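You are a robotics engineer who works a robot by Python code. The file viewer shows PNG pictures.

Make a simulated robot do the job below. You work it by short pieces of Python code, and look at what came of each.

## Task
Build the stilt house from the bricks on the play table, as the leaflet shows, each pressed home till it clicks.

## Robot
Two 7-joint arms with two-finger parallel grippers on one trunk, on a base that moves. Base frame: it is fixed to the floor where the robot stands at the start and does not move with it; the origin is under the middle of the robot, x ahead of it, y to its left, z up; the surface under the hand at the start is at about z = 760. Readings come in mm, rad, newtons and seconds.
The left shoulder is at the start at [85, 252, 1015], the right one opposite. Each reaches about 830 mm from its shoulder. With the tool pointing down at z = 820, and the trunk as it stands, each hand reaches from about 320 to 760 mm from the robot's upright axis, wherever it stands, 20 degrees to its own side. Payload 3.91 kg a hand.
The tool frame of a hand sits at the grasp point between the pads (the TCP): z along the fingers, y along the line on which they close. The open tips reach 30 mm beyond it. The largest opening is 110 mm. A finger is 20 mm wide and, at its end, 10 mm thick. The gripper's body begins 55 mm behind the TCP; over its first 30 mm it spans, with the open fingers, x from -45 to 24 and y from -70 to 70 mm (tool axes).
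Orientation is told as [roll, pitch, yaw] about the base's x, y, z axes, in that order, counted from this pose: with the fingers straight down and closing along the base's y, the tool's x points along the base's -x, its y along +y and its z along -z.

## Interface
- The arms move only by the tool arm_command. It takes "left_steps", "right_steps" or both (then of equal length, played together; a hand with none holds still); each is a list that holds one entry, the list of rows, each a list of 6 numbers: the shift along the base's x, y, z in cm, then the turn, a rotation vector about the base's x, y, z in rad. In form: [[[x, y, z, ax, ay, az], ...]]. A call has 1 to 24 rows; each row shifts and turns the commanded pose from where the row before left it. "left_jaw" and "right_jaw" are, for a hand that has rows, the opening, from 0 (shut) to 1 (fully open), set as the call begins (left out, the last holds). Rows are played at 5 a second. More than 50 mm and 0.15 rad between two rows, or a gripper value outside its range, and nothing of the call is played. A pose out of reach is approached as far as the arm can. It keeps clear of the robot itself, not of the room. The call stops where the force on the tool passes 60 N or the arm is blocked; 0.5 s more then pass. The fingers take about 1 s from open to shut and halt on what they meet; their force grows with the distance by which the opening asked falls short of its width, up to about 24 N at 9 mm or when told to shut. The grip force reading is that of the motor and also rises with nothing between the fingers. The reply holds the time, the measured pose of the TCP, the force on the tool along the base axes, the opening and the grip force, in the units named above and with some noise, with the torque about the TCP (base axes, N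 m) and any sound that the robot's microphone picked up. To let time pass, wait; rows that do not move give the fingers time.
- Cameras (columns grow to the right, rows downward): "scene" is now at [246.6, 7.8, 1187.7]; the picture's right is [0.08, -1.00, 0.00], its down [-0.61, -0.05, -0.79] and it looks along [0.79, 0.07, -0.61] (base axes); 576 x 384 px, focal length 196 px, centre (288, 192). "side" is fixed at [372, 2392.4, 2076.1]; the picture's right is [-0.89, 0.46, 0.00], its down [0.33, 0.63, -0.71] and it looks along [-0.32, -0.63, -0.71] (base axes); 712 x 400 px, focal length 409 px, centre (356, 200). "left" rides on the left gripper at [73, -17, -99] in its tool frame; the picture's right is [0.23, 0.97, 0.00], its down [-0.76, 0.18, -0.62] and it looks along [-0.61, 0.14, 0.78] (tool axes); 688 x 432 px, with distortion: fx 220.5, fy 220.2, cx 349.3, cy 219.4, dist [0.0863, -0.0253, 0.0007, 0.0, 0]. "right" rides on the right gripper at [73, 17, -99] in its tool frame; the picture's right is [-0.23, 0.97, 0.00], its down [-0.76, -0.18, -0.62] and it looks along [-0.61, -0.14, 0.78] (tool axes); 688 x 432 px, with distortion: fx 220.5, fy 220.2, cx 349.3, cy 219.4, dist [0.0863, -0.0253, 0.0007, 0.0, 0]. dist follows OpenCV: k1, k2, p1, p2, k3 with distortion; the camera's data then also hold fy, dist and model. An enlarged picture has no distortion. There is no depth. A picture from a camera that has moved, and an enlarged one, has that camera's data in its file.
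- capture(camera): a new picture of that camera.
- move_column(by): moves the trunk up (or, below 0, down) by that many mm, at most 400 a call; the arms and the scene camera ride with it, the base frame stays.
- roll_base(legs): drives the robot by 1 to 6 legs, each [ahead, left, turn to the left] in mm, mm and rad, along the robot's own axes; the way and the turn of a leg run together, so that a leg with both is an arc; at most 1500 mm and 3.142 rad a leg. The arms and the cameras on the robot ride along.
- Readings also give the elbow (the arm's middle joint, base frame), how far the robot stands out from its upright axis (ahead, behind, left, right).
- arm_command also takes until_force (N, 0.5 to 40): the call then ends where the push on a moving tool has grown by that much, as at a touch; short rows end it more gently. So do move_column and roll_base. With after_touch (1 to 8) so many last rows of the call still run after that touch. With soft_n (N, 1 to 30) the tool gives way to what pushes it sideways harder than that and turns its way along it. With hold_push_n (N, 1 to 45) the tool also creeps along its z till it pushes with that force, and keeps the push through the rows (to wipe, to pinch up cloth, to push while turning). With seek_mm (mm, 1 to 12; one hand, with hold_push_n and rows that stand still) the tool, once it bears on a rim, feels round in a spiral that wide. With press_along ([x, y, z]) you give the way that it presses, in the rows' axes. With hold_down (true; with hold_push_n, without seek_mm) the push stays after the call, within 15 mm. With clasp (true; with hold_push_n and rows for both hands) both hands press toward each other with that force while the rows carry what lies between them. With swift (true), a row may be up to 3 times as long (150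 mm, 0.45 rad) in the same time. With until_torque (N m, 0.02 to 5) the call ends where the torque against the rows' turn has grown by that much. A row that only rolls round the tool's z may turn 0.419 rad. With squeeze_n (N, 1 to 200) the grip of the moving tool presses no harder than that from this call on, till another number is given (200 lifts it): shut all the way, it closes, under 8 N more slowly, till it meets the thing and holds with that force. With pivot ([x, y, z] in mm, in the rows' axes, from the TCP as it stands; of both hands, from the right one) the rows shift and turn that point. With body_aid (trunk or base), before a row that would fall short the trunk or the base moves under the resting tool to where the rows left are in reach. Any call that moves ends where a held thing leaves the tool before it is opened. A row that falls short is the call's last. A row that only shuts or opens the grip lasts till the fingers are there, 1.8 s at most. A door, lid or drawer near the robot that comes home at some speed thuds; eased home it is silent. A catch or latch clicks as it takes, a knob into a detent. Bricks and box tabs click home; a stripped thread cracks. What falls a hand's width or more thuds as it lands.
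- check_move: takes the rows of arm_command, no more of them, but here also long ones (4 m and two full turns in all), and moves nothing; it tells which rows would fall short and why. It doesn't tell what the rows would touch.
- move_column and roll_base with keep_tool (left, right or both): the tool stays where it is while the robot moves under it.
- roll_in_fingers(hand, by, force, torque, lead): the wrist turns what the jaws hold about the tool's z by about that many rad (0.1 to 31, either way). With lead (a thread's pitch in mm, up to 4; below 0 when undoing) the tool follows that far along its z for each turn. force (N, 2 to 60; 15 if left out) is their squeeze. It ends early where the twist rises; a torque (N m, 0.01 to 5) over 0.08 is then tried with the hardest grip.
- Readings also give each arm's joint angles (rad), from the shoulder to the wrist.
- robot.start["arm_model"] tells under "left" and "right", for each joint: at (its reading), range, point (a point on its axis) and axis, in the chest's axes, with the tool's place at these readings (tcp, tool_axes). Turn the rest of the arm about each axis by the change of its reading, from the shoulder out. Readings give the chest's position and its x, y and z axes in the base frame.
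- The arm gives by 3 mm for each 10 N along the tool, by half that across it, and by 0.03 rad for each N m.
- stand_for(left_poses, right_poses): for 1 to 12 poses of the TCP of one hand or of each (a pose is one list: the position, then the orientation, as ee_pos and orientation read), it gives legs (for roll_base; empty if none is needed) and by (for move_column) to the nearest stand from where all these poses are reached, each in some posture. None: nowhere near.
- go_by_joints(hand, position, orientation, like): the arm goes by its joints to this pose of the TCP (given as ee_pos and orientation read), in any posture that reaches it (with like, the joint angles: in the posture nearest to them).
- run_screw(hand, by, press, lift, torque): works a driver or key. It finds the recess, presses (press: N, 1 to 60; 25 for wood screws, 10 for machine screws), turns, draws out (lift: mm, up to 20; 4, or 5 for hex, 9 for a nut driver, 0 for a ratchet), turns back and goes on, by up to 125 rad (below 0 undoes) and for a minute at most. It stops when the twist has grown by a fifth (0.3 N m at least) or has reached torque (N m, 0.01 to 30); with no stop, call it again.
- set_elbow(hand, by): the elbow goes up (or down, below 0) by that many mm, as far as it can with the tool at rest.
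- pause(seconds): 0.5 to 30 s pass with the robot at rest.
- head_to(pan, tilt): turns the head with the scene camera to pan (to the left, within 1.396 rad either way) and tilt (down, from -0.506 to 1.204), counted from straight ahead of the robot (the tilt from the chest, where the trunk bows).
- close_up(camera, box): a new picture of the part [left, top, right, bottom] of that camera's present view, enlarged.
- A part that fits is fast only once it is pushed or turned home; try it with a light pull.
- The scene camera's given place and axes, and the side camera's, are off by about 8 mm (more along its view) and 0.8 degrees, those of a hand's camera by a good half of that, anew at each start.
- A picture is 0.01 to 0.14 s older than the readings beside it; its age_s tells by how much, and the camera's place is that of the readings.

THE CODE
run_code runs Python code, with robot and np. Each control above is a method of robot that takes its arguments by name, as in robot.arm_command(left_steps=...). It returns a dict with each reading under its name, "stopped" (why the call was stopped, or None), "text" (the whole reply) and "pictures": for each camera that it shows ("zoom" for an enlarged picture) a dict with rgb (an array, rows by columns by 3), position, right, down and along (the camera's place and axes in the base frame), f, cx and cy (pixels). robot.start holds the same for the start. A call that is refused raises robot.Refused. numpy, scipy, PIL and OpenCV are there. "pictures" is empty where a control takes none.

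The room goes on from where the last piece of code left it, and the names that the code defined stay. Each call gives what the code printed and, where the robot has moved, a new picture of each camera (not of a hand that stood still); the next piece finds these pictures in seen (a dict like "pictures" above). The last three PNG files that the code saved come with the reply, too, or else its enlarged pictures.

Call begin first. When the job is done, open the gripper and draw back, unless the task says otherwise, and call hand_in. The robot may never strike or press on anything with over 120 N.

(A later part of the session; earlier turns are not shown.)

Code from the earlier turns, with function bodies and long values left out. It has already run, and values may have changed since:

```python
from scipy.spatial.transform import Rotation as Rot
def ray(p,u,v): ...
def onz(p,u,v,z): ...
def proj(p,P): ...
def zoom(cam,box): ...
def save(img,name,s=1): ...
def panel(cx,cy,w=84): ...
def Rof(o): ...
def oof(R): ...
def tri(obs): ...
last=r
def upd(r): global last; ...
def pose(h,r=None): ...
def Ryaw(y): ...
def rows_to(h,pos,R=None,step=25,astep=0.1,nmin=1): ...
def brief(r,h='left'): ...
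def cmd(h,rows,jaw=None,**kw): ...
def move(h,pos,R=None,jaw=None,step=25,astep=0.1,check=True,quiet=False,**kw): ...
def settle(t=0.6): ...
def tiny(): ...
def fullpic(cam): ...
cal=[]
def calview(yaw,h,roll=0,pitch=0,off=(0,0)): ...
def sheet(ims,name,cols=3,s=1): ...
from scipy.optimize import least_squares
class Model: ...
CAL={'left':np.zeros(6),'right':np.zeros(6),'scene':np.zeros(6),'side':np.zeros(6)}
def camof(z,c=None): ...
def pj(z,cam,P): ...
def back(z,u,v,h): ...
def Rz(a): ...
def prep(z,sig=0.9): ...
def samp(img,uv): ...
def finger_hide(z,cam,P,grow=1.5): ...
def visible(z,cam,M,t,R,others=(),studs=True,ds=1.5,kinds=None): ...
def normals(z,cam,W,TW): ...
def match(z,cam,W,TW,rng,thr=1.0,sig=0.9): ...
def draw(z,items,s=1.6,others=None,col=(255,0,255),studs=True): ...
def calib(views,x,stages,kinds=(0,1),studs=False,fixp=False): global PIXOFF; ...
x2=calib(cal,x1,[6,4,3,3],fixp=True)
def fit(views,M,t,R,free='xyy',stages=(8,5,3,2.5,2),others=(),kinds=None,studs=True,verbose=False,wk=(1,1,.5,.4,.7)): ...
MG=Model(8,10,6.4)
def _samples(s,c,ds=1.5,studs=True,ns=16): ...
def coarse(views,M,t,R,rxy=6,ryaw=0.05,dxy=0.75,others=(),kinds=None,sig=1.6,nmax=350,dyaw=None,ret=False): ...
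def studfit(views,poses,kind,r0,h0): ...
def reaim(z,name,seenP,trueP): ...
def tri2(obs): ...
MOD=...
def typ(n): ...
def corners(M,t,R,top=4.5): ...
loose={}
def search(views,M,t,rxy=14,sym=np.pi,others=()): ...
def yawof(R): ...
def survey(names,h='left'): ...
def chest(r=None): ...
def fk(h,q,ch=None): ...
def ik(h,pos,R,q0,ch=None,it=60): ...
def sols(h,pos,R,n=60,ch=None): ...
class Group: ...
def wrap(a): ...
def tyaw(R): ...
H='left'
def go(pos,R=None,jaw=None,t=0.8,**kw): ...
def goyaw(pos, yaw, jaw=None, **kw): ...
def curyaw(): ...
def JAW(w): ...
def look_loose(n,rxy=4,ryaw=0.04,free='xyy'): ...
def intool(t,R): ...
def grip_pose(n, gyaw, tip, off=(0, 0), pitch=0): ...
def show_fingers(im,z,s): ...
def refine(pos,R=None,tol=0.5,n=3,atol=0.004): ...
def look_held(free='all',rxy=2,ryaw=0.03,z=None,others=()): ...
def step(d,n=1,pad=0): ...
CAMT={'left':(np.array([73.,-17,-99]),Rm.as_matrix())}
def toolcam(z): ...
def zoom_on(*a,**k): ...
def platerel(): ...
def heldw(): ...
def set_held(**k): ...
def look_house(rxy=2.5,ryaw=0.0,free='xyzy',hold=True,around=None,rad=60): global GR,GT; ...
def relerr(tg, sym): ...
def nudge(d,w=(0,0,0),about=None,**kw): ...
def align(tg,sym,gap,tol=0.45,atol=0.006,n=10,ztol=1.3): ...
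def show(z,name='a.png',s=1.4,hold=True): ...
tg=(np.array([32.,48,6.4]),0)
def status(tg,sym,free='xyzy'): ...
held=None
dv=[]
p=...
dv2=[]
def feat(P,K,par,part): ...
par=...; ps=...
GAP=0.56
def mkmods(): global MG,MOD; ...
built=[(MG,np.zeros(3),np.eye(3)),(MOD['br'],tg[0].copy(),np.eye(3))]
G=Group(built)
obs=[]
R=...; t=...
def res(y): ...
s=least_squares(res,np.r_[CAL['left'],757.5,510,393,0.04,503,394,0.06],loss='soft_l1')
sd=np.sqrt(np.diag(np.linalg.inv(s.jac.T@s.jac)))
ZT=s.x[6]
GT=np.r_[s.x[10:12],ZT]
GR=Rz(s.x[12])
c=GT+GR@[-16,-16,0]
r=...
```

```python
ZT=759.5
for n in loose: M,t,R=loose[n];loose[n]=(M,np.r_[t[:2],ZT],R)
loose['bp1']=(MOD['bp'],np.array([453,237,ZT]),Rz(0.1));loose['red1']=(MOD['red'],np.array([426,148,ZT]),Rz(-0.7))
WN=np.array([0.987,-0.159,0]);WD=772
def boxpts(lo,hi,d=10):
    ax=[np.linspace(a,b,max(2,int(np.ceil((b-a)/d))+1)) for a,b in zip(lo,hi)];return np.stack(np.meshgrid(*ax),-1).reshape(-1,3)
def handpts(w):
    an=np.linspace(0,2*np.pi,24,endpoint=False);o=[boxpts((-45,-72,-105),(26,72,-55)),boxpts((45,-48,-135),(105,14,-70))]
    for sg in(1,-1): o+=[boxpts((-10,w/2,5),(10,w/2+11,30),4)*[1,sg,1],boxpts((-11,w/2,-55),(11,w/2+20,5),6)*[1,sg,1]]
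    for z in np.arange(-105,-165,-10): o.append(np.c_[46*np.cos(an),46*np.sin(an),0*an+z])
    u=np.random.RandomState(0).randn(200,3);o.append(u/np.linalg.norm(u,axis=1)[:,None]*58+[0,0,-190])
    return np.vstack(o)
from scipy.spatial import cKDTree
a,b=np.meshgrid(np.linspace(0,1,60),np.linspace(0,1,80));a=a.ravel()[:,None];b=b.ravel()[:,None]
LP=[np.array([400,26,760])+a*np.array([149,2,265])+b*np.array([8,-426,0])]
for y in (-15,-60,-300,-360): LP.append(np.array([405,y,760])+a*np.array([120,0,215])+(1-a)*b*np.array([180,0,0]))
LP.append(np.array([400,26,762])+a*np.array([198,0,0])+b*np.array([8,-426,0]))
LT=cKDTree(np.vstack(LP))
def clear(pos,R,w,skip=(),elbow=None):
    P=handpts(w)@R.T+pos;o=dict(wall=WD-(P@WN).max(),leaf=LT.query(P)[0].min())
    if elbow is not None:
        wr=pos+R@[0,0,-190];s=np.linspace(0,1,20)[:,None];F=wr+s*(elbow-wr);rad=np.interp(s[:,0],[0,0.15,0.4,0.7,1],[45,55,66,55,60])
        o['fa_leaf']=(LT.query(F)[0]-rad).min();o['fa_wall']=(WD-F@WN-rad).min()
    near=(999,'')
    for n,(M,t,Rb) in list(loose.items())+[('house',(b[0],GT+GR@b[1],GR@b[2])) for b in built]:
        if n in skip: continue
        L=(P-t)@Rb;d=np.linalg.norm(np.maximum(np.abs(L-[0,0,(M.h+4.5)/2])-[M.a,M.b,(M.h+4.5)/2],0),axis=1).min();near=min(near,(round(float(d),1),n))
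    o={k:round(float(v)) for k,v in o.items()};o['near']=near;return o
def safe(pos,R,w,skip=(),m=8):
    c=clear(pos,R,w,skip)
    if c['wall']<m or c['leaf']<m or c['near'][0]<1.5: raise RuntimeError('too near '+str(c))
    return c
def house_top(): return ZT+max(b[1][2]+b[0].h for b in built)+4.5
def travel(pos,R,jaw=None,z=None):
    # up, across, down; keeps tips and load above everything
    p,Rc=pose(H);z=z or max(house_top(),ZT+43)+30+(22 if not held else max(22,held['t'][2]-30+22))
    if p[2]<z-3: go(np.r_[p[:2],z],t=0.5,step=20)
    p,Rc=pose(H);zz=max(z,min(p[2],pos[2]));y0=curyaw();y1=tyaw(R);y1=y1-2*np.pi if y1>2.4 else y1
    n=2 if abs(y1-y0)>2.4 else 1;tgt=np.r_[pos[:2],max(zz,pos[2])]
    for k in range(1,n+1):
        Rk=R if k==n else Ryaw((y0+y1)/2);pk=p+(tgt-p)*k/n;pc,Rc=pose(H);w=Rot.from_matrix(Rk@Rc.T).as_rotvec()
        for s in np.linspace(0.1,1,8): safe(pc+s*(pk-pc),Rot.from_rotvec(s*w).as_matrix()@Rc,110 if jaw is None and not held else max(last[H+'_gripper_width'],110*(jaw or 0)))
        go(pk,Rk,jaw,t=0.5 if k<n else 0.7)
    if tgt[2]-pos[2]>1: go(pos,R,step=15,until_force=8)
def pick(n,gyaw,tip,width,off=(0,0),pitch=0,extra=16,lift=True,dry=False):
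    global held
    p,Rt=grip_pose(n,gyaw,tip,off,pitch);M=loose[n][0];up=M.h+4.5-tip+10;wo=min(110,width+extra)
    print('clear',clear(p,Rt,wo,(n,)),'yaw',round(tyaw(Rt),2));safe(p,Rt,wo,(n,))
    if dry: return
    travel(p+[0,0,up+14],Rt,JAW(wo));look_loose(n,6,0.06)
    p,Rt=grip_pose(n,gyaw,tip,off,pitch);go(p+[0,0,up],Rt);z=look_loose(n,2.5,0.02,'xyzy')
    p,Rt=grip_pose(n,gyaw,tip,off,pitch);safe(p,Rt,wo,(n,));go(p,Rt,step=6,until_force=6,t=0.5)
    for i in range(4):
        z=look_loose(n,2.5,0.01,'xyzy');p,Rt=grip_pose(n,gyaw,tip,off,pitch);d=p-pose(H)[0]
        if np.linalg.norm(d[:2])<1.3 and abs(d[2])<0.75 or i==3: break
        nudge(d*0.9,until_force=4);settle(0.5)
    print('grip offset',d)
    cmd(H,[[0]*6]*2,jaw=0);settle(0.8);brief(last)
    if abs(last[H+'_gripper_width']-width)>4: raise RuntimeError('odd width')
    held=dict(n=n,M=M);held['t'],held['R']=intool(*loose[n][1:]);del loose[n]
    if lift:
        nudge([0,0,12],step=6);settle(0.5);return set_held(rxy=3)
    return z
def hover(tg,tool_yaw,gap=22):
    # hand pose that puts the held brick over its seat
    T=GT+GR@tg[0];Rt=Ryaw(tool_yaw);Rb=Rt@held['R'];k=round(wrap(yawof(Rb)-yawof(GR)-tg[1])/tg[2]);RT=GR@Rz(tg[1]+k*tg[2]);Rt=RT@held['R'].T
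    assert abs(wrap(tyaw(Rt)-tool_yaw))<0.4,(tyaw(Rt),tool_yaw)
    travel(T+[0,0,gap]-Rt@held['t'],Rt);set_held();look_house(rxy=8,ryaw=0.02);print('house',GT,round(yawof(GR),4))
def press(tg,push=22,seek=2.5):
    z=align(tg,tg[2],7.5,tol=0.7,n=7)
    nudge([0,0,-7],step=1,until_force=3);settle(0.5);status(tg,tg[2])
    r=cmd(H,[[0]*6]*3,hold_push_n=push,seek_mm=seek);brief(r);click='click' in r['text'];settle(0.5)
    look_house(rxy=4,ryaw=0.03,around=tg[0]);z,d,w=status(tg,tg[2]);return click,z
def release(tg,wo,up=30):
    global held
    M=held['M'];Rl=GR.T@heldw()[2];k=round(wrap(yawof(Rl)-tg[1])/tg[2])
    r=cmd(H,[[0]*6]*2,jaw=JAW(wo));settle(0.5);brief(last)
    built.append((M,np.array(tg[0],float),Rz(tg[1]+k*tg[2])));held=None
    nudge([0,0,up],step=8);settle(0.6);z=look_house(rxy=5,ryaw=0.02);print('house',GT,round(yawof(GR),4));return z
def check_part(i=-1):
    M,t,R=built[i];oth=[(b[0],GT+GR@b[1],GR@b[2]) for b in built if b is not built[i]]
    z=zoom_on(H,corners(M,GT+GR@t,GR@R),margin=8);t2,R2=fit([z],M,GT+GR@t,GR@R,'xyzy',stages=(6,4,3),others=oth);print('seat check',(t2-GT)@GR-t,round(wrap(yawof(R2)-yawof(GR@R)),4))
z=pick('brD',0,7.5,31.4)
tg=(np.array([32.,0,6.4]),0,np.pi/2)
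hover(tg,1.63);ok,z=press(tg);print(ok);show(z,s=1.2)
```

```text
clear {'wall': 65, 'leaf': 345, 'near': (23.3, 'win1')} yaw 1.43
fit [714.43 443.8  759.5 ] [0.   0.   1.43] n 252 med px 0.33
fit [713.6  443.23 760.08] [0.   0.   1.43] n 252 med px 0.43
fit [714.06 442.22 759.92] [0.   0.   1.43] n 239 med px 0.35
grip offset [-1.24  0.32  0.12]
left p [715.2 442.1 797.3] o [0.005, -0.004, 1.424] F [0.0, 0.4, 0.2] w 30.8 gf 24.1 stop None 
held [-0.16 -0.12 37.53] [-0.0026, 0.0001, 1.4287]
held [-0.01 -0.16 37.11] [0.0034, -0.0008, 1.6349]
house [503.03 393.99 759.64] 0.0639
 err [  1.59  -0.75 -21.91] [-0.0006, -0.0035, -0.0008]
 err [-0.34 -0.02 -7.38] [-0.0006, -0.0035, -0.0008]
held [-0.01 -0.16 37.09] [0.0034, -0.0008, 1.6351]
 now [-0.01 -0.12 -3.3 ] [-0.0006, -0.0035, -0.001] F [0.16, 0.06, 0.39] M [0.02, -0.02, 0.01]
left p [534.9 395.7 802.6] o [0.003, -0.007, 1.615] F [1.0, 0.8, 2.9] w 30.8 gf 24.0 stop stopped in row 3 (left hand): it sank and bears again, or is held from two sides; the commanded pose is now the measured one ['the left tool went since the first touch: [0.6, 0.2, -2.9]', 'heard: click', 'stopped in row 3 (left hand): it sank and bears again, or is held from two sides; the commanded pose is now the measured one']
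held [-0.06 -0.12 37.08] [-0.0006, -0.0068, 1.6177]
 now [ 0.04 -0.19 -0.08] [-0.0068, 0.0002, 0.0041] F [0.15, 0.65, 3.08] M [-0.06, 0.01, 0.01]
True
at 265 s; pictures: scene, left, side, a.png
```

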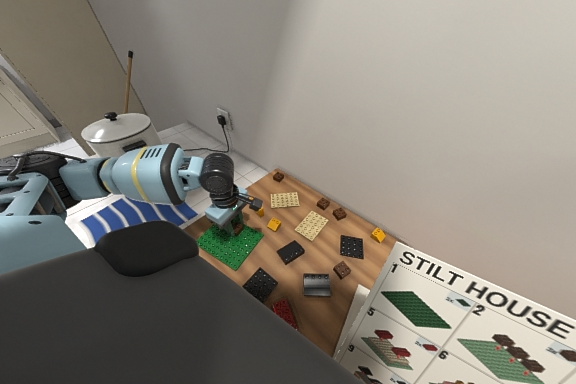

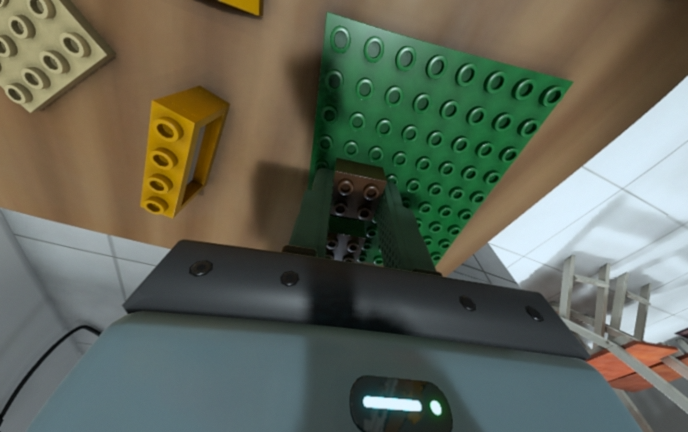

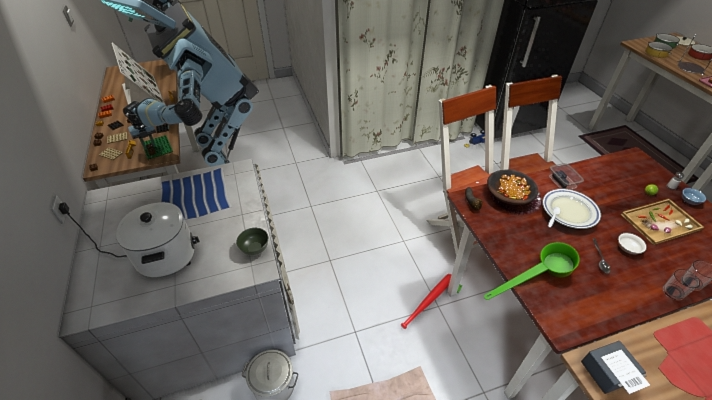

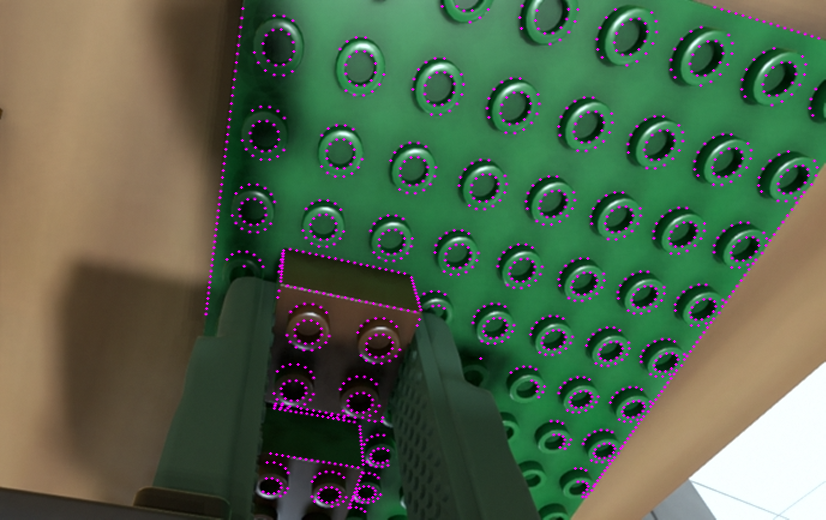

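```python
z=release(tg,42);check_part()
for n in ('brF','brA','brB','brC'):
    print(n,loose[n][1],round(yawof(loose[n][2]),2))
    for g in (0,-np.pi/2,-np.pi):
        for pitch in (0,-0.15,-0.25,-0.35):
            p,Rt=grip_pose(n,g if n!='brC' else g+np.pi/2,7.5+10*abs(pitch),pitch=pitch)
            c=clear(p,Rt,46,(n,));c2=clear(p+[0,0,45],Rt,46,(n,))
            if min(c['wall'],c2['leaf'])>5: print('  ',round(g,2),pitch,round(tyaw(Rt),2),c,c2['leaf'])
tiny()
```

```text
left p [534.9 395.4 802.3] o [0.003, -0.007, 1.615] F [0.2, -0.8, -0.5] w 41.7 gf 0.1 stop None 
house [502.39 393.47 759.6 ] 0.0518
seat check [-0.03 -0.16  0.59] -0.0038
brF [597.88  78.36 759.5 ] 1.14
   -1.57 0 -0.43 {'wall': 132, 'leaf': 18, 'near': (17.0, 'bp2')} 15
   -1.57 -0.15 -0.43 {'wall': 144, 'leaf': 16, 'near': (17.1, 'bp2')} 10
   -1.57 -0.25 -0.43 {'wall': 153, 'leaf': 19, 'near': (17.3, 'bp2')} 16
   -1.57 -0.35 -0.43 {'wall': 162, 'leaf': 21, 'near': (17.9, 'bp2')} 16
   -3.14 0 -2.0 {'wall': 118, 'leaf': 23, 'near': (5.9, 'bs2')} 13
   -3.14 -0.15 -2.0 {'wall': 113, 'leaf': 39, 'near': (5.7, 'bs2')} 45
   -3.14 -0.25 -2.0 {'wall': 109, 'leaf': 39, 'near': (5.7, 'bs2')} 66
   -3.14 -0.35 -2.0 {'wall': 106, 'leaf': 40, 'near': (5.7, 'bs2')} 69
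brA [765.65 158.66 759.5 ] 1.03
brB [775.73 222.67 759.5 ] 1.4
   -1.57 -0.15 -0.17 {'wall': 9, 'leaf': 199, 'near': (9.4, 'brA')} 203
   -1.57 -0.25 -0.17 {'wall': 19, 'leaf': 193, 'near': (9.9, 'brA')} 201
   -1.57 -0.35 -0.17 {'wall': 28, 'leaf': 188, 'near': (10.5, 'brA')} 200
brC [806.92 432.17 759.5 ] -0.01
   -1.57 -0.25 -0.01 {'wall': 11, 'leaf': 377, 'near': (48.1, 'win1')} 383
   -1.57 -0.35 -0.01 {'wall': 21, 'leaf': 373, 'near': (34.8, 'win1')} 382
at 268 s; pictures: scene, left, side, t.png
```

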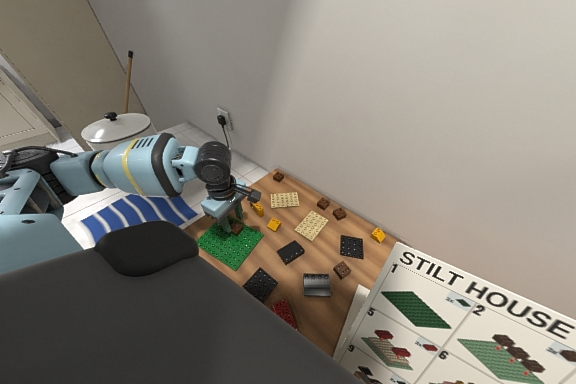

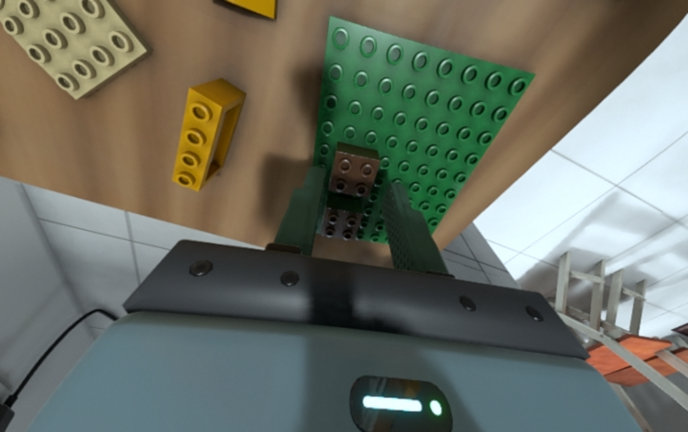

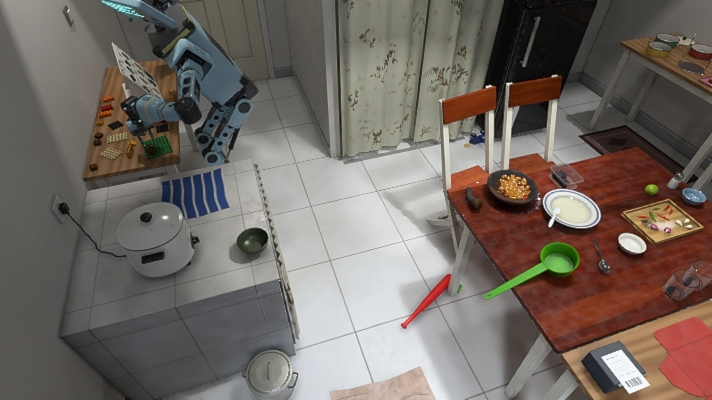

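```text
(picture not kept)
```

```python
def press(tg,push=22,seek=2.5):
    z=align(tg,tg[2],7.5,tol=0.7,n=7)
    nudge([0,0,-7],step=1,until_force=3);settle(0.5);status(tg,tg[2])
    r=cmd(H,[[0]*6]*3,hold_push_n=push,seek_mm=seek,press_along=[0,0,-1]);brief(r);click='click' in r['text'];settle(0.5)
    look_house(rxy=4,ryaw=0.03,around=tg[0]);z,d,w=status(tg,tg[2]);return click,z
def brief(r,h='left'):
    ex=[l[:110] for l in r['text'].split('\n') if not any(l.startswith(s) for s in ('time','left_','right_','trunk','robot x','stands','chest','head pan','left joints allow','right joints allow'))]
    print(h,'p',np.array(r[h+'_ee_pos']),'o',r[h+'_orientation'],'F',r[h+'_force'],'w',r[h+'_gripper_width'],'gf',r[h+'_finger_force'],ex if ex else '')
travel(np.array([600,230,870.]),Rz(-2.0)@Rof([0,-0.15,0]))
z=pick('brF',-np.pi,9,31.4,pitch=-0.15,extra=12);print(last['left_joint angles'],last['left_elbow'])
save(draw(z,[heldw()],1),'b.png')
```

```text
clear {'wall': 113, 'leaf': 38, 'near': (7.0, 'bs2')} yaw -2.0
fit [594.8  78.6 759.5] [0.   0.   1.14] n 240 med px 0.39
fit [596.35  79.08 759.81] [0.   0.   1.14] n 243 med px 0.53
fit [596.11  80.35 759.46] [0.   0.   1.14] n 237 med px 0.48
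grip offset [-0.01  0.72  0.02]
left p [598.   83.6 798. ] o [0.002, -0.149, -2.008] F [-0.2, -0.8, 0.4] w 30.7 gf 24.3 
held [ 1.97 -0.15 38.66] [0.0032, -0.0034, 1.1373]
[1.609, 0.433, -1.292, 1.834, 1.257, -1.62, -0.691] [506.3, 396.4, 960.2]
at 289 s; pictures: scene, left, side, b.png
```

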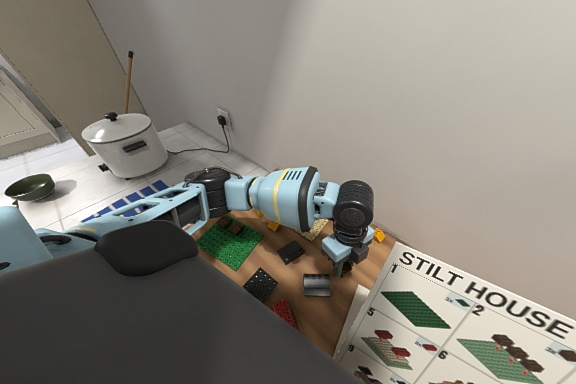

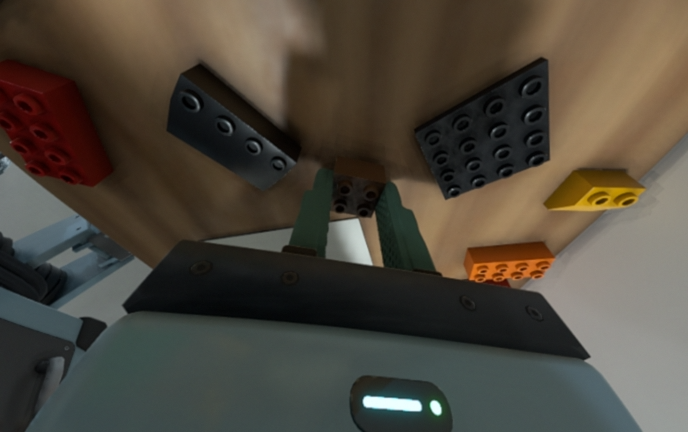

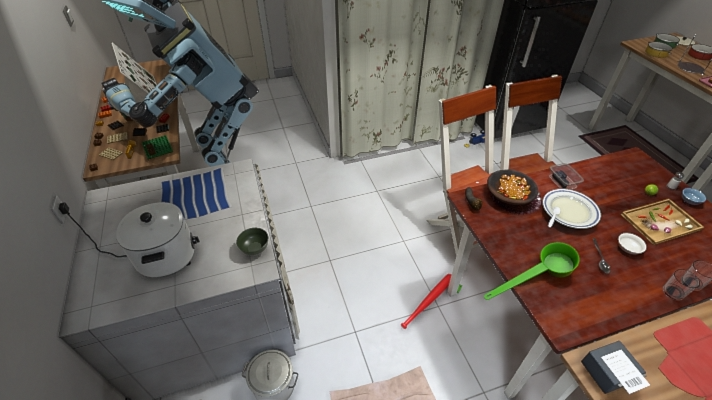

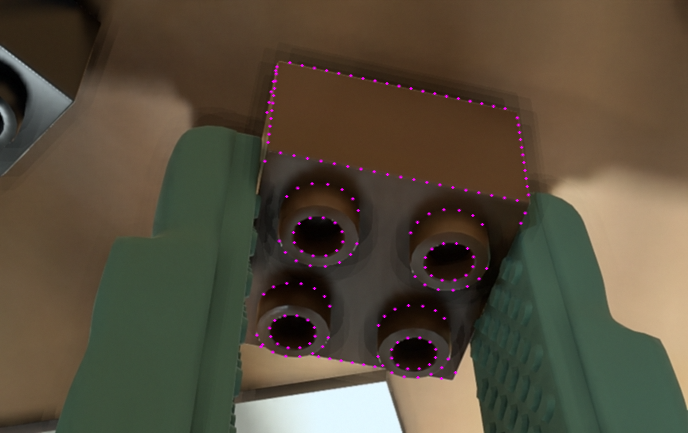

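```python
go(pose(H)[0]+[0,10,35]);go(pose(H)[0]+[0,90,20])
tg=(np.array([32.,-48,6.4]),0,np.pi/2)
hover(tg,-1.52);ok,z=press(tg);print(ok);show(z,s=1)
if ok: z=release(tg,42);check_part()
```

```text
held [ 1.99 -0.07 38.35] [-0.0042, 0.0104, 1.6317]
house [503.73 393.61 759.45] 0.0537
 err [  0.15  -0.77 -22.63] [0.0102, 0.0048, -0.0071]
 err [-0.56  0.11 -8.33] [-0.0015, -0.0008, 0.0014]
held [ 2.03 -0.06 38.23] [0.0027, 0.0004, 1.6199]
 now [ 0.68  0.85 -1.95] [0.0005, -0.0027, 0.0001] F [-0.03, -0.19, 0.14] M [-0.01, -0.01, 0.05]
left p [538.6 351.1 805.6] o [0.0, -0.155, -1.526] F [0.2, 0.8, 2.0] w 30.7 gf 24.1 ['the left tool went since the first touch: [1.1, 0.2, -2.9]', 'heard: click', 'stopped in row 3 (left hand): it sank and bears again, or is held from two sides; the commanded pose is now th']
held [ 2.02 -0.09 38.07] [0.0018, 0.0144, 1.621]
 now [ 0.05  0.09 -0.36] [0.0145, -0.0011, -0.0043] F [0.58, 0.29, 2.81] M [-0.02, 0.02, 0.01]
True
left p [538.9 350.3 803.2] o [0.001, -0.155, -1.526] F [0.0, -0.2, 0.5] w 41.8 gf 0.2 
house [504.92 393.7  759.91] 0.0458
seat check [0.08 0.12 0.33] 0.0049
at 318 s; pictures: scene, left, side, a.png
```

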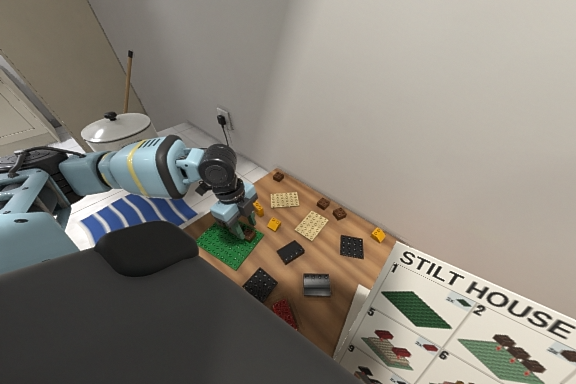

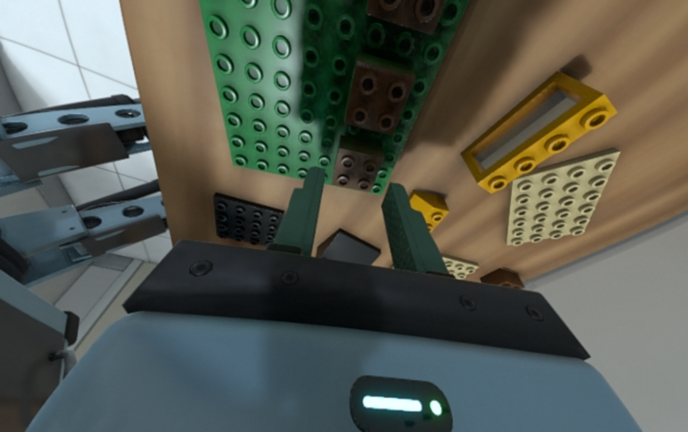

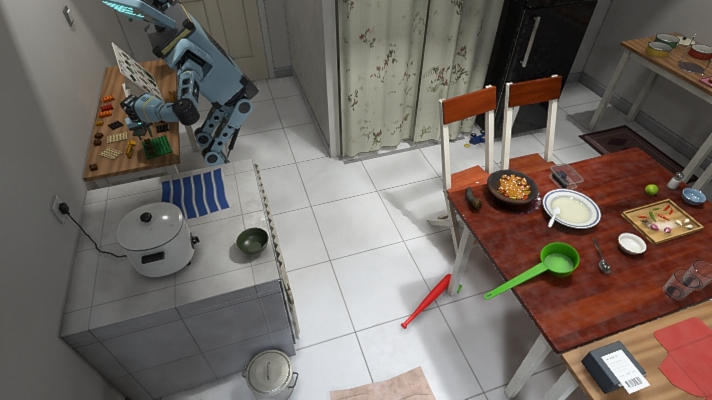

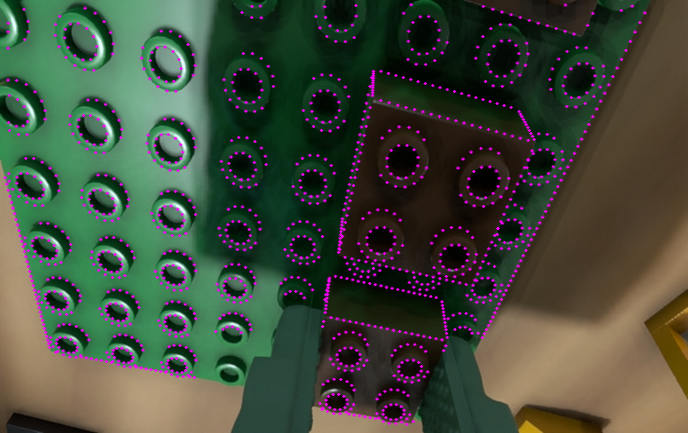

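```python
def putdown(xy,tool_yaw,wo,up=35):
    global held
    M=held['M'];Rb=Ryaw(tool_yaw)@held['R'];RT=Rz(yawof(Rb));Rt=RT@held['R'].T;T=np.r_[xy,ZT]
    safe(T-Rt@held['t'],Rt,wo)
    for n,(M2,t2,R2) in loose.items():
        L=(boxpts((-M.a,-M.b,0),(M.a,M.b,0),5)@RT.T+T-t2)@R2
        assert np.linalg.norm(np.maximum(abs(L[:,:2])-[M2.a,M2.b],0),axis=1).min()>5,n
    travel(T+[0,0,8]-Rt@held['t'],Rt)
    r=nudge([0,0,-14],step=1.2,until_force=3);assert r['stopped'],'no touch';settle(0.5)
    n=held['n'];_,t,R=heldw();print('down at',t)
    cmd(H,[[0]*6]*2,jaw=JAW(wo));settle(0.5);held=None;loose[n]=(M,np.r_[t[:2],ZT],Rz(yawof(R)))
    nudge([0,0,up],step=8);settle(0.6);return look_loose(n)
z=pick('brB',-np.pi/2,8,31.4,pitch=-0.4,extra=12);print(last['left_joint angles'],last['left_elbow'])
save(draw(z,[heldw()],1),'b.png')
```

```text
clear {'wall': 32, 'leaf': 185, 'near': (8.0, 'brA')} yaw -0.17
fit [774.48 222.02 759.5 ] [0.  0.  1.4] n 241 med px 0.32
fit [775.91 221.6  760.02] [0.  0.  1.4] n 244 med px 0.42
fit [776.62 222.02 760.58] [0.  0.  1.4] n 208 med px 0.4
fit [776.57 221.94 760.54] [0.  0.  1.4] n 207 med px 0.38
fit [776.24 221.62 759.3 ] [0.  0.  1.4] n 215 med px 0.39
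grip offset [-0.07 -0.19 -0.27]
left p [764.8 223.8 795.2] o [0.005, -0.407, -0.173] F [0.6, 0.8, 0.2] w 30.7 gf 24.5 
held [ 3.71 -0.15 37.3 ] [0.0018, 0.0016, 1.399]
[1.51, 0.606, -1.063, 1.621, 0.843, -1.41, 0.686] [473.3, 449.3, 947.6]
at 333 s; pictures: scene, left, side, b.png
```

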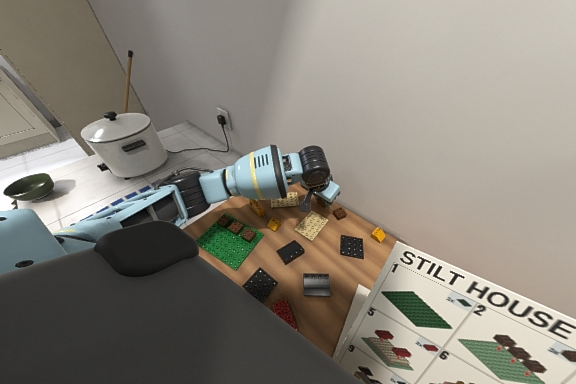

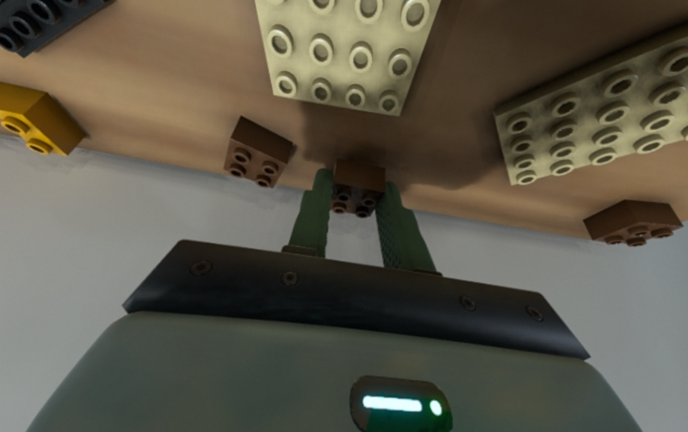

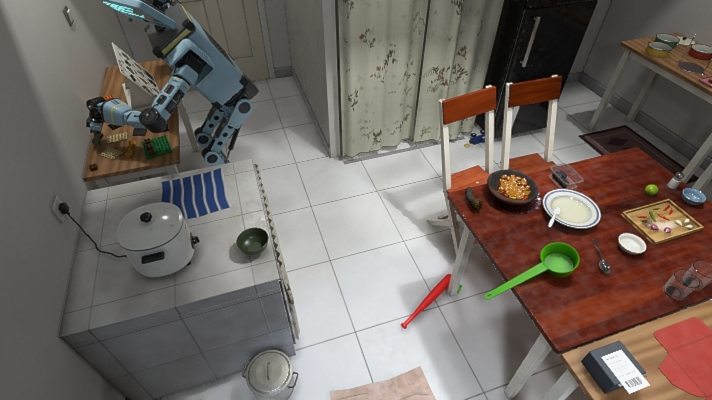

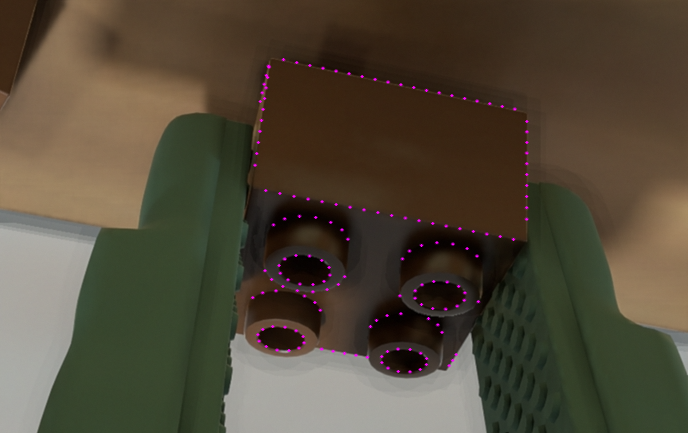

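```python
r=upd(robot.set_elbow(hand='left',by=70));print(r['left_elbow'],r['left_joint angles'],r['stopped'])
z=putdown([715,440],-0.1,44)
g=wrap(1.5-yawof(loose['brB'][2]));g=round(g/(np.pi/2))*np.pi/2
z=pick('brB',g,7.5,31.4);print(last['left_joint angles'],last['left_elbow'])
tg=(np.array([-32.,48,6.4]),0,np.pi/2)
hover(tg,1.62);print(last['left_joint angles'],last['left_elbow']);ok,z=press(tg);print(ok);show(z,s=1)
if ok: z=release(tg,42);check_part()
```

```text
[491.2, 466.8, 1019.5] [1.806, 0.675, -1.497, 1.621, 1.035, -1.196, 0.852] None
down at [715.04 438.45 759.86]
fit [715.38 438.95 759.5 ] [0.   0.   1.47] n 243 med px 0.55
clear {'wall': 62, 'leaf': 340, 'near': (20.9, 'win1')} yaw 1.47
fit [714.55 437.97 759.5 ] [0.   0.   1.47] n 252 med px 0.39
fit [715.4  438.47 759.6 ] [0.   0.   1.47] n 252 med px 0.33
fit [714.69 439.02 760.59] [0.   0.   1.47] n 236 med px 0.31
fit [714.6  438.51 759.83] [0.   0.   1.47] n 240 med px 0.42
grip offset [-0.5  -0.49  0.33]
left p [715.1 439.  797. ] o [0.001, 0.0, 1.465] F [1.0, 0.5, 0.1] w 30.7 gf 24.3 
held [ 0.7  -0.13 36.87] [-0.0009, -0.0026, 1.4577]
[1.773, 0.969, -1.375, 1.407, 1.403, -1.47, 1.895] [423.1, 541.7, 1032.4]
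held [ 0.62 -0.04 37.26] [0.0025, -0.0029, 1.6188]
house [505.88 394.77 759.04] 0.0478
[1.588, 1.639, -1.379, 2.335, 1.374, -1.326, 2.349] [231.1, 617.8, 1097.4]
 err [ -0.17  -1.65 -22.75] [-0.0027, -0.0026, -0.0003]
 err [ 0.79  0.27 -7.33] [-0.0027, -0.0026, -0.0001]
 err [-0.09 -0.31 -7.37] [-0.0027, -0.0026, -0.0001]
held [ 0.64 -0.05 37.17] [0.0025, -0.0029, 1.6204]
 now [ 0.02 -0.16 -3.16] [-0.0027, -0.0027, -0.001] F [-0.53, 0.24, -0.67] M [0.0, -0.03, -0.02]
left p [472.8 441.5 802.2] o [0.001, -0.004, 1.627] F [0.6, 0.6, 1.7] w 30.7 gf 23.6 ['the left tool went since the first touch: [1.2, 1.7, -3.0]', 'heard: click', 'stopped in row 3 (left hand): it sank and bears again, or is held from two sides; the commanded pose is now th']
held [ 0.72 -0.09 36.82] [0.0005, -0.0029, 1.6247]
 now [-0.03 -0.14 -0.29] [-0.0028, -0.0007, 0.0043] F [0.41, 0.76, 3.2] M [0.03, 0.07, 0.0]
True
left p [472.9 441.4 801.2] o [0.001, -0.004, 1.627] F [-0.6, -0.2, -0.1] w 41.8 gf 0.0 
house [507.71 394.59 759.35] 0.0552
seat check [-0.11 -0.06  0.9 ] -0.002
at 391 s; pictures: scene, left, side, a.png
```

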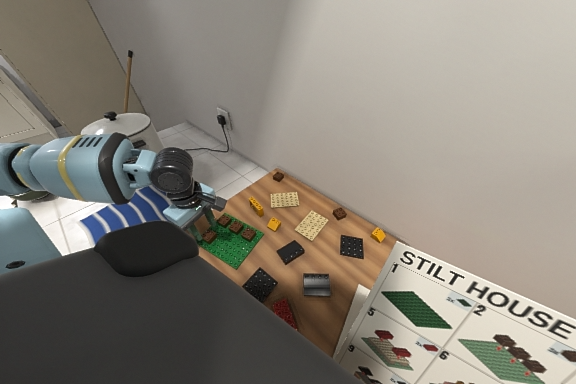

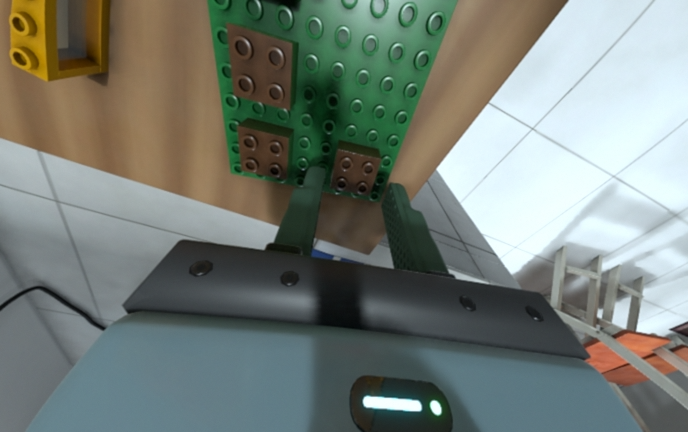

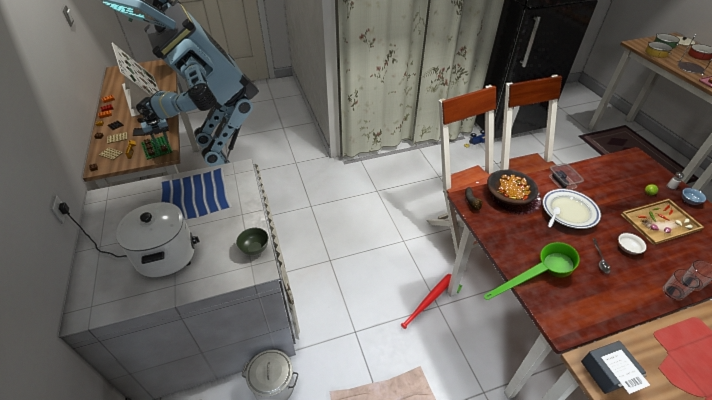

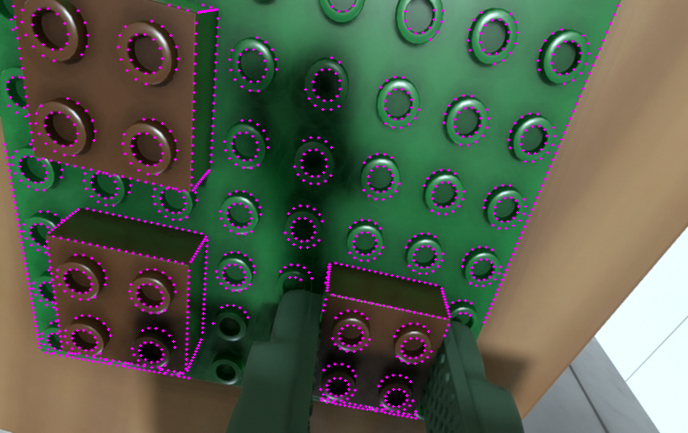

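```python
travel(np.array([660,400,870.]),Ryaw(0));print(last['left_joint angles'],last['left_elbow'])
z=pick('brC',0,8,31.4,pitch=-0.42,extra=14);print(last['left_joint angles'],last['left_elbow'])
z=putdown([715,440],-0.1,44)
for g,pt,off in ((-np.pi/2,-0.45,(0,3)),(-np.pi/2+0.12,-0.45,(0,3)),(-np.pi/2+0.2,-0.45,(0,3))): pick('brA',g,8,31.4,off=off,pitch=pt,extra=20,dry=True)
tiny()
```

```text
[1.737, 1.072, -1.213, 1.749, 1.415, -1.644, 0.646] [396.6, 561.1, 1040.6]
clear {'wall': 27, 'leaf': 371, 'near': (23.7, 'win1')} yaw -0.01
fit [807.44 430.24 759.5 ] [ 0.    0.   -0.01] n 241 med px 0.38
fit [806.3  431.3  759.51] [ 0.    0.   -0.01] n 243 med px 0.38
fit [806.13 429.6  758.64] [ 0.    0.   -0.01] n 200 med px 0.38
fit [805.86 431.18 759.68] [ 0.    0.   -0.01] n 202 med px 0.36
grip offset [ 0.33  0.47 -0.12]
left p [793.3 430.7 795.2] o [0.001, -0.422, -0.012] F [0.6, -0.1, -0.2] w 30.9 gf 24.4 
held [ 3.3  -0.08 37.28] [-0.0027, 0.0022, -0.0084]
[1.637, 0.929, -1.215, 1.393, 1.126, -1.121, 0.461] [426.1, 529.3, 1008.1]
down at [715.65 439.72 759.28]
fit [714.47 439.77 759.5 ] [ 0.    0.   -0.09] n 242 med px 0.41
clear {'wall': 14, 'leaf': 147, 'near': (30.0, 'bp2')} yaw -0.54
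clear {'wall': 23, 'leaf': 142, 'near': (31.5, 'bp2')} yaw -0.42
clear {'wall': 28, 'leaf': 140, 'near': (29.5, 'tan1')} yaw -0.34
at 422 s; pictures: scene, left, side, t.png
```

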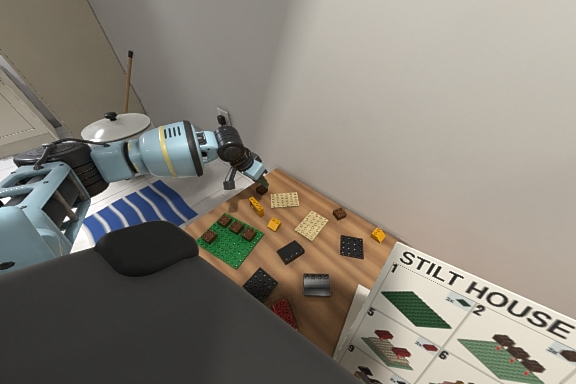

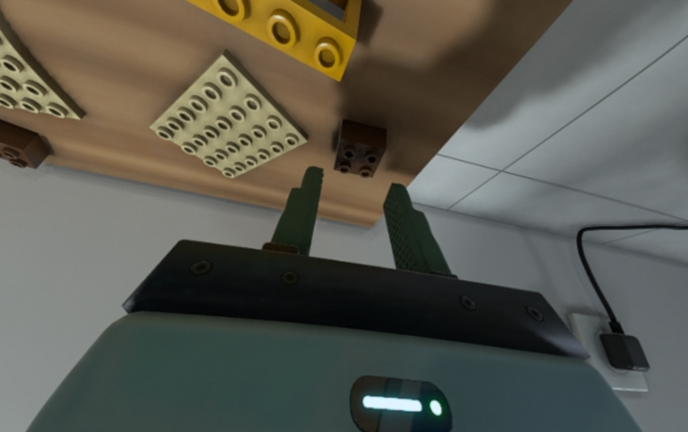

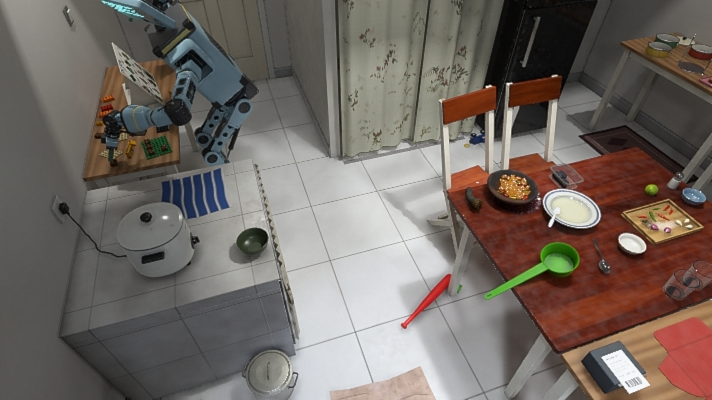

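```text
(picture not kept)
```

```python
def snap_held():
    M,t,R=heldw();Rt=pose(H)[1];a=np.arctan2(Rt[1,1],Rt[0,1])-yawof(R);a=(a+np.pi/4)%(np.pi/2)-np.pi/4
    held['t'],held['R']=intool(t,Rz(a)@R)
z=pick('brA',-np.pi/2+0.12,8,31.4,off=(0,3),pitch=-0.45,extra=20,lift=False);snap_held();held['t'][1]=0
nudge([-3,0,12],step=6);settle(0.5);z=set_held(rxy=3,ryaw=0.05);save(draw(z,[heldw()],1),'b.png')
print(last['left_joint angles'],last['left_elbow'])
z=putdown([645,462],0.05,44)
```

```text
clear {'wall': 23, 'leaf': 142, 'near': (31.5, 'bp2')} yaw -0.42
fit [764.78 156.83 759.5 ] [0.   0.   1.03] n 231 med px 0.38
fit [765.8  157.54 760.01] [0.   0.   1.03] n 238 med px 0.43
fit [767.08 158.36 760.76] [0.   0.   1.03] n 195 med px 0.37
grip offset [ 0.19 -0.8  -0.73]
left p [751.  164.4 795.9] o [-0.002, -0.455, -0.417] F [0.1, -0.3, 1.2] w 30.7 gf 23.3 
held [ 2.82  0.1  38.57] [0.0001, 0.0032, 1.1753]
[1.658, 0.607, -1.318, 1.677, 0.951, -1.229, 0.644] [486.6, 448.5, 980.6]
Traceback (most recent call last):
  File "code49", line 8, in <module>
    z=putdown([645,462],0.05,44)
  File "code46", line 5, in putdown
    safe(T-Rt@held['t'],Rt,wo)
    ~~~~^^^^^^^^^^^^^^^^^^^^^^
  File "code42", line 32, in safe
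    if c['wall']<m or c['leaf']<m or c['near'][0]<1.5: raise RuntimeError('too near '+str(c))
                                                       ^^^^^^^^^^^^^^^^^^^^^^^^^^^^^^^^^^^^^^
RuntimeError: too near {'wall': 192, 'leaf': 368, 'near': (0.0, 'win1')}
at 435 s; pictures: scene, left, side, b.png
```

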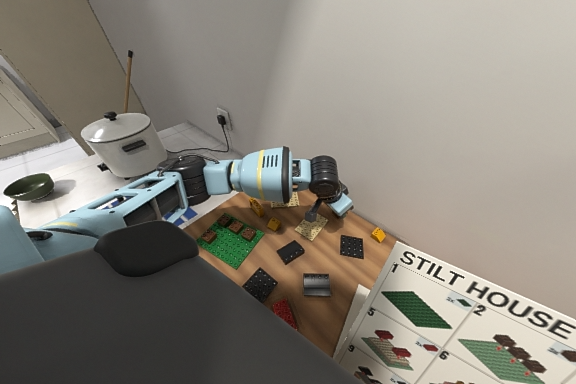

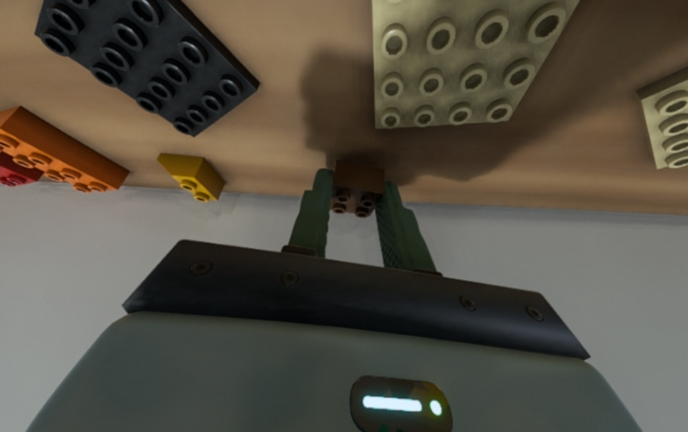

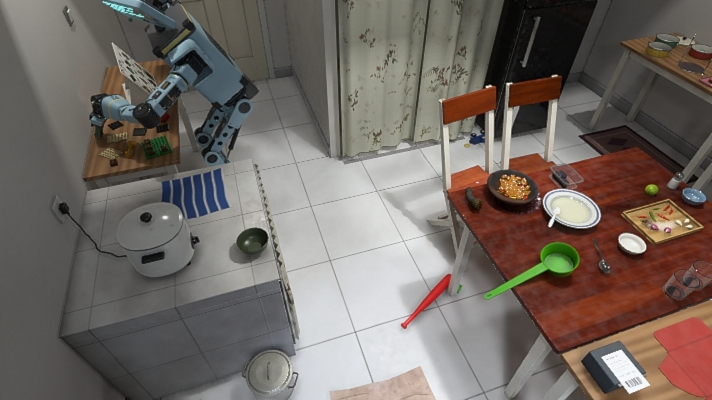

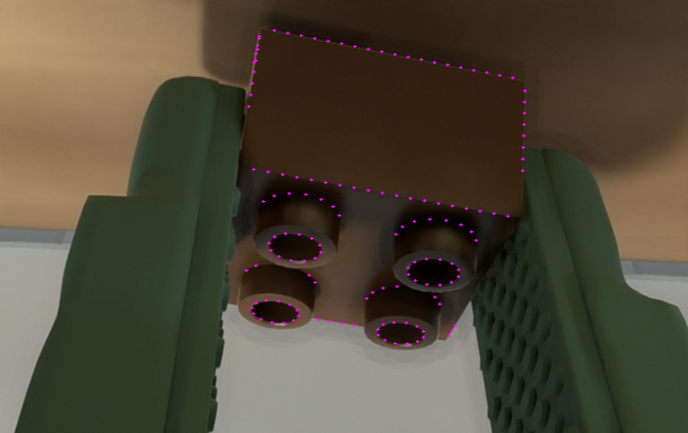

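```python
go(pose(H)[0]+[-40,15,60])
z=putdown([640,463],-1.55,44)
travel(np.array([690,420,880.]),Ryaw(0))
r=upd(robot.roll_base(legs=[[-50,0,0]]));settle();print(last['robot x, y, heading'],last['left_ee_pos'],last['left_joint angles'],last['left_elbow'])
def gfor(n,yaw,sym=np.pi/2,base=0): return round((wrap(yaw-yawof(loose[n][2]))-base)/sym)*sym+base
z=pick('brA',gfor('brA',1.55),7.5,31.4)
tg=(np.array([-32.,0,6.4]),0,np.pi/2)
hover(tg,1.62);print(last['left_joint angles'],last['left_elbow']);ok,z=press(tg);print(ok);show(z,s=1)
if ok: z=release(tg,42);check_part()
```

```text
down at [641.02 461.73 760.  ]
fit [638.92 463.8  759.5 ] [0.   0.   0.04] n 232 med px 0.44
[102.5, 32.4, 0.001] [641.6, 421.0, 878.9] [1.827, 1.033, -1.267, 1.595, 1.436, -1.642, 0.534] [363.1, 554.6, 1049.6]
clear {'wall': 139, 'leaf': 350, 'near': (19.1, 'brC')} yaw 1.62
fit [639.14 463.67 759.5 ] [0.   0.   0.04] n 252 med px 0.51
fit [639.18 464.44 759.32] [0.   0.   0.04] n 252 med px 0.39
fit [639.31 463.28 760.12] [0.   0.   0.04] n 240 med px 0.36
grip offset [ 0.31 -0.42 -0.18]
left p [638.9 463.  798.1] o [-0.001, 0.005, 1.613] F [0.5, 0.1, -0.3] w 30.5 gf 23.7 
held [ 0.15 -0.05 37.46] [0.0026, 0.0037, 0.0428]
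held [ 0.13 -0.04 37.52] [-0.0041, -0.0026, 0.0594]
house [507.46 394.98 759.42] 0.0563
[1.531, 1.395, -1.234, 2.246, 1.356, -1.447, 2.478] [251.8, 606.2, 1056.0]
 err [ -0.88  -0.49 -22.1 ] [0.0039, 0.0028, -0.0029]
 err [-0.27 -0.17 -6.51] [0.0039, 0.0028, -0.0027]
held [ 0.14 -0.04 37.49] [-0.0041, -0.0026, 0.0601]
 now [-0.06 -0.1  -3.49] [0.0039, 0.0028, 0.002] F [-0.31, 0.08, 0.04] M [0.01, -0.01, 0.0]
left p [475.3 392.6 804.6] o [-0.007, 0.002, 1.631] F [-0.1, 0.3, 0.8] w 30.5 gf 23.6 ['the left tool went since the first touch: [1.0, 0.8, -2.9]', 'heard: click', 'stopped in row 3 (left hand): it sank and bears again, or is held from two sides; the commanded pose is now th']
held [ 0.12 -0.03 37.52] [0.0029, -0.0026, 0.062]
 now [-0.05 -0.15 -0.26] [-0.0031, 0.0024, 0.0003] F [0.15, -0.22, -0.01] M [-0.01, 0.05, -0.01]
True
left p [475.1 392.4 804.7] o [-0.007, 0.002, 1.631] F [-1.0, -0.2, 0.6] w 41.6 gf 0.1 
house [507.48 394.47 760.15] 0.0614
seat check [-0.06 -0.03  0.51] 0.0017
at 498 s; pictures: scene, right, left, side, a.png
```

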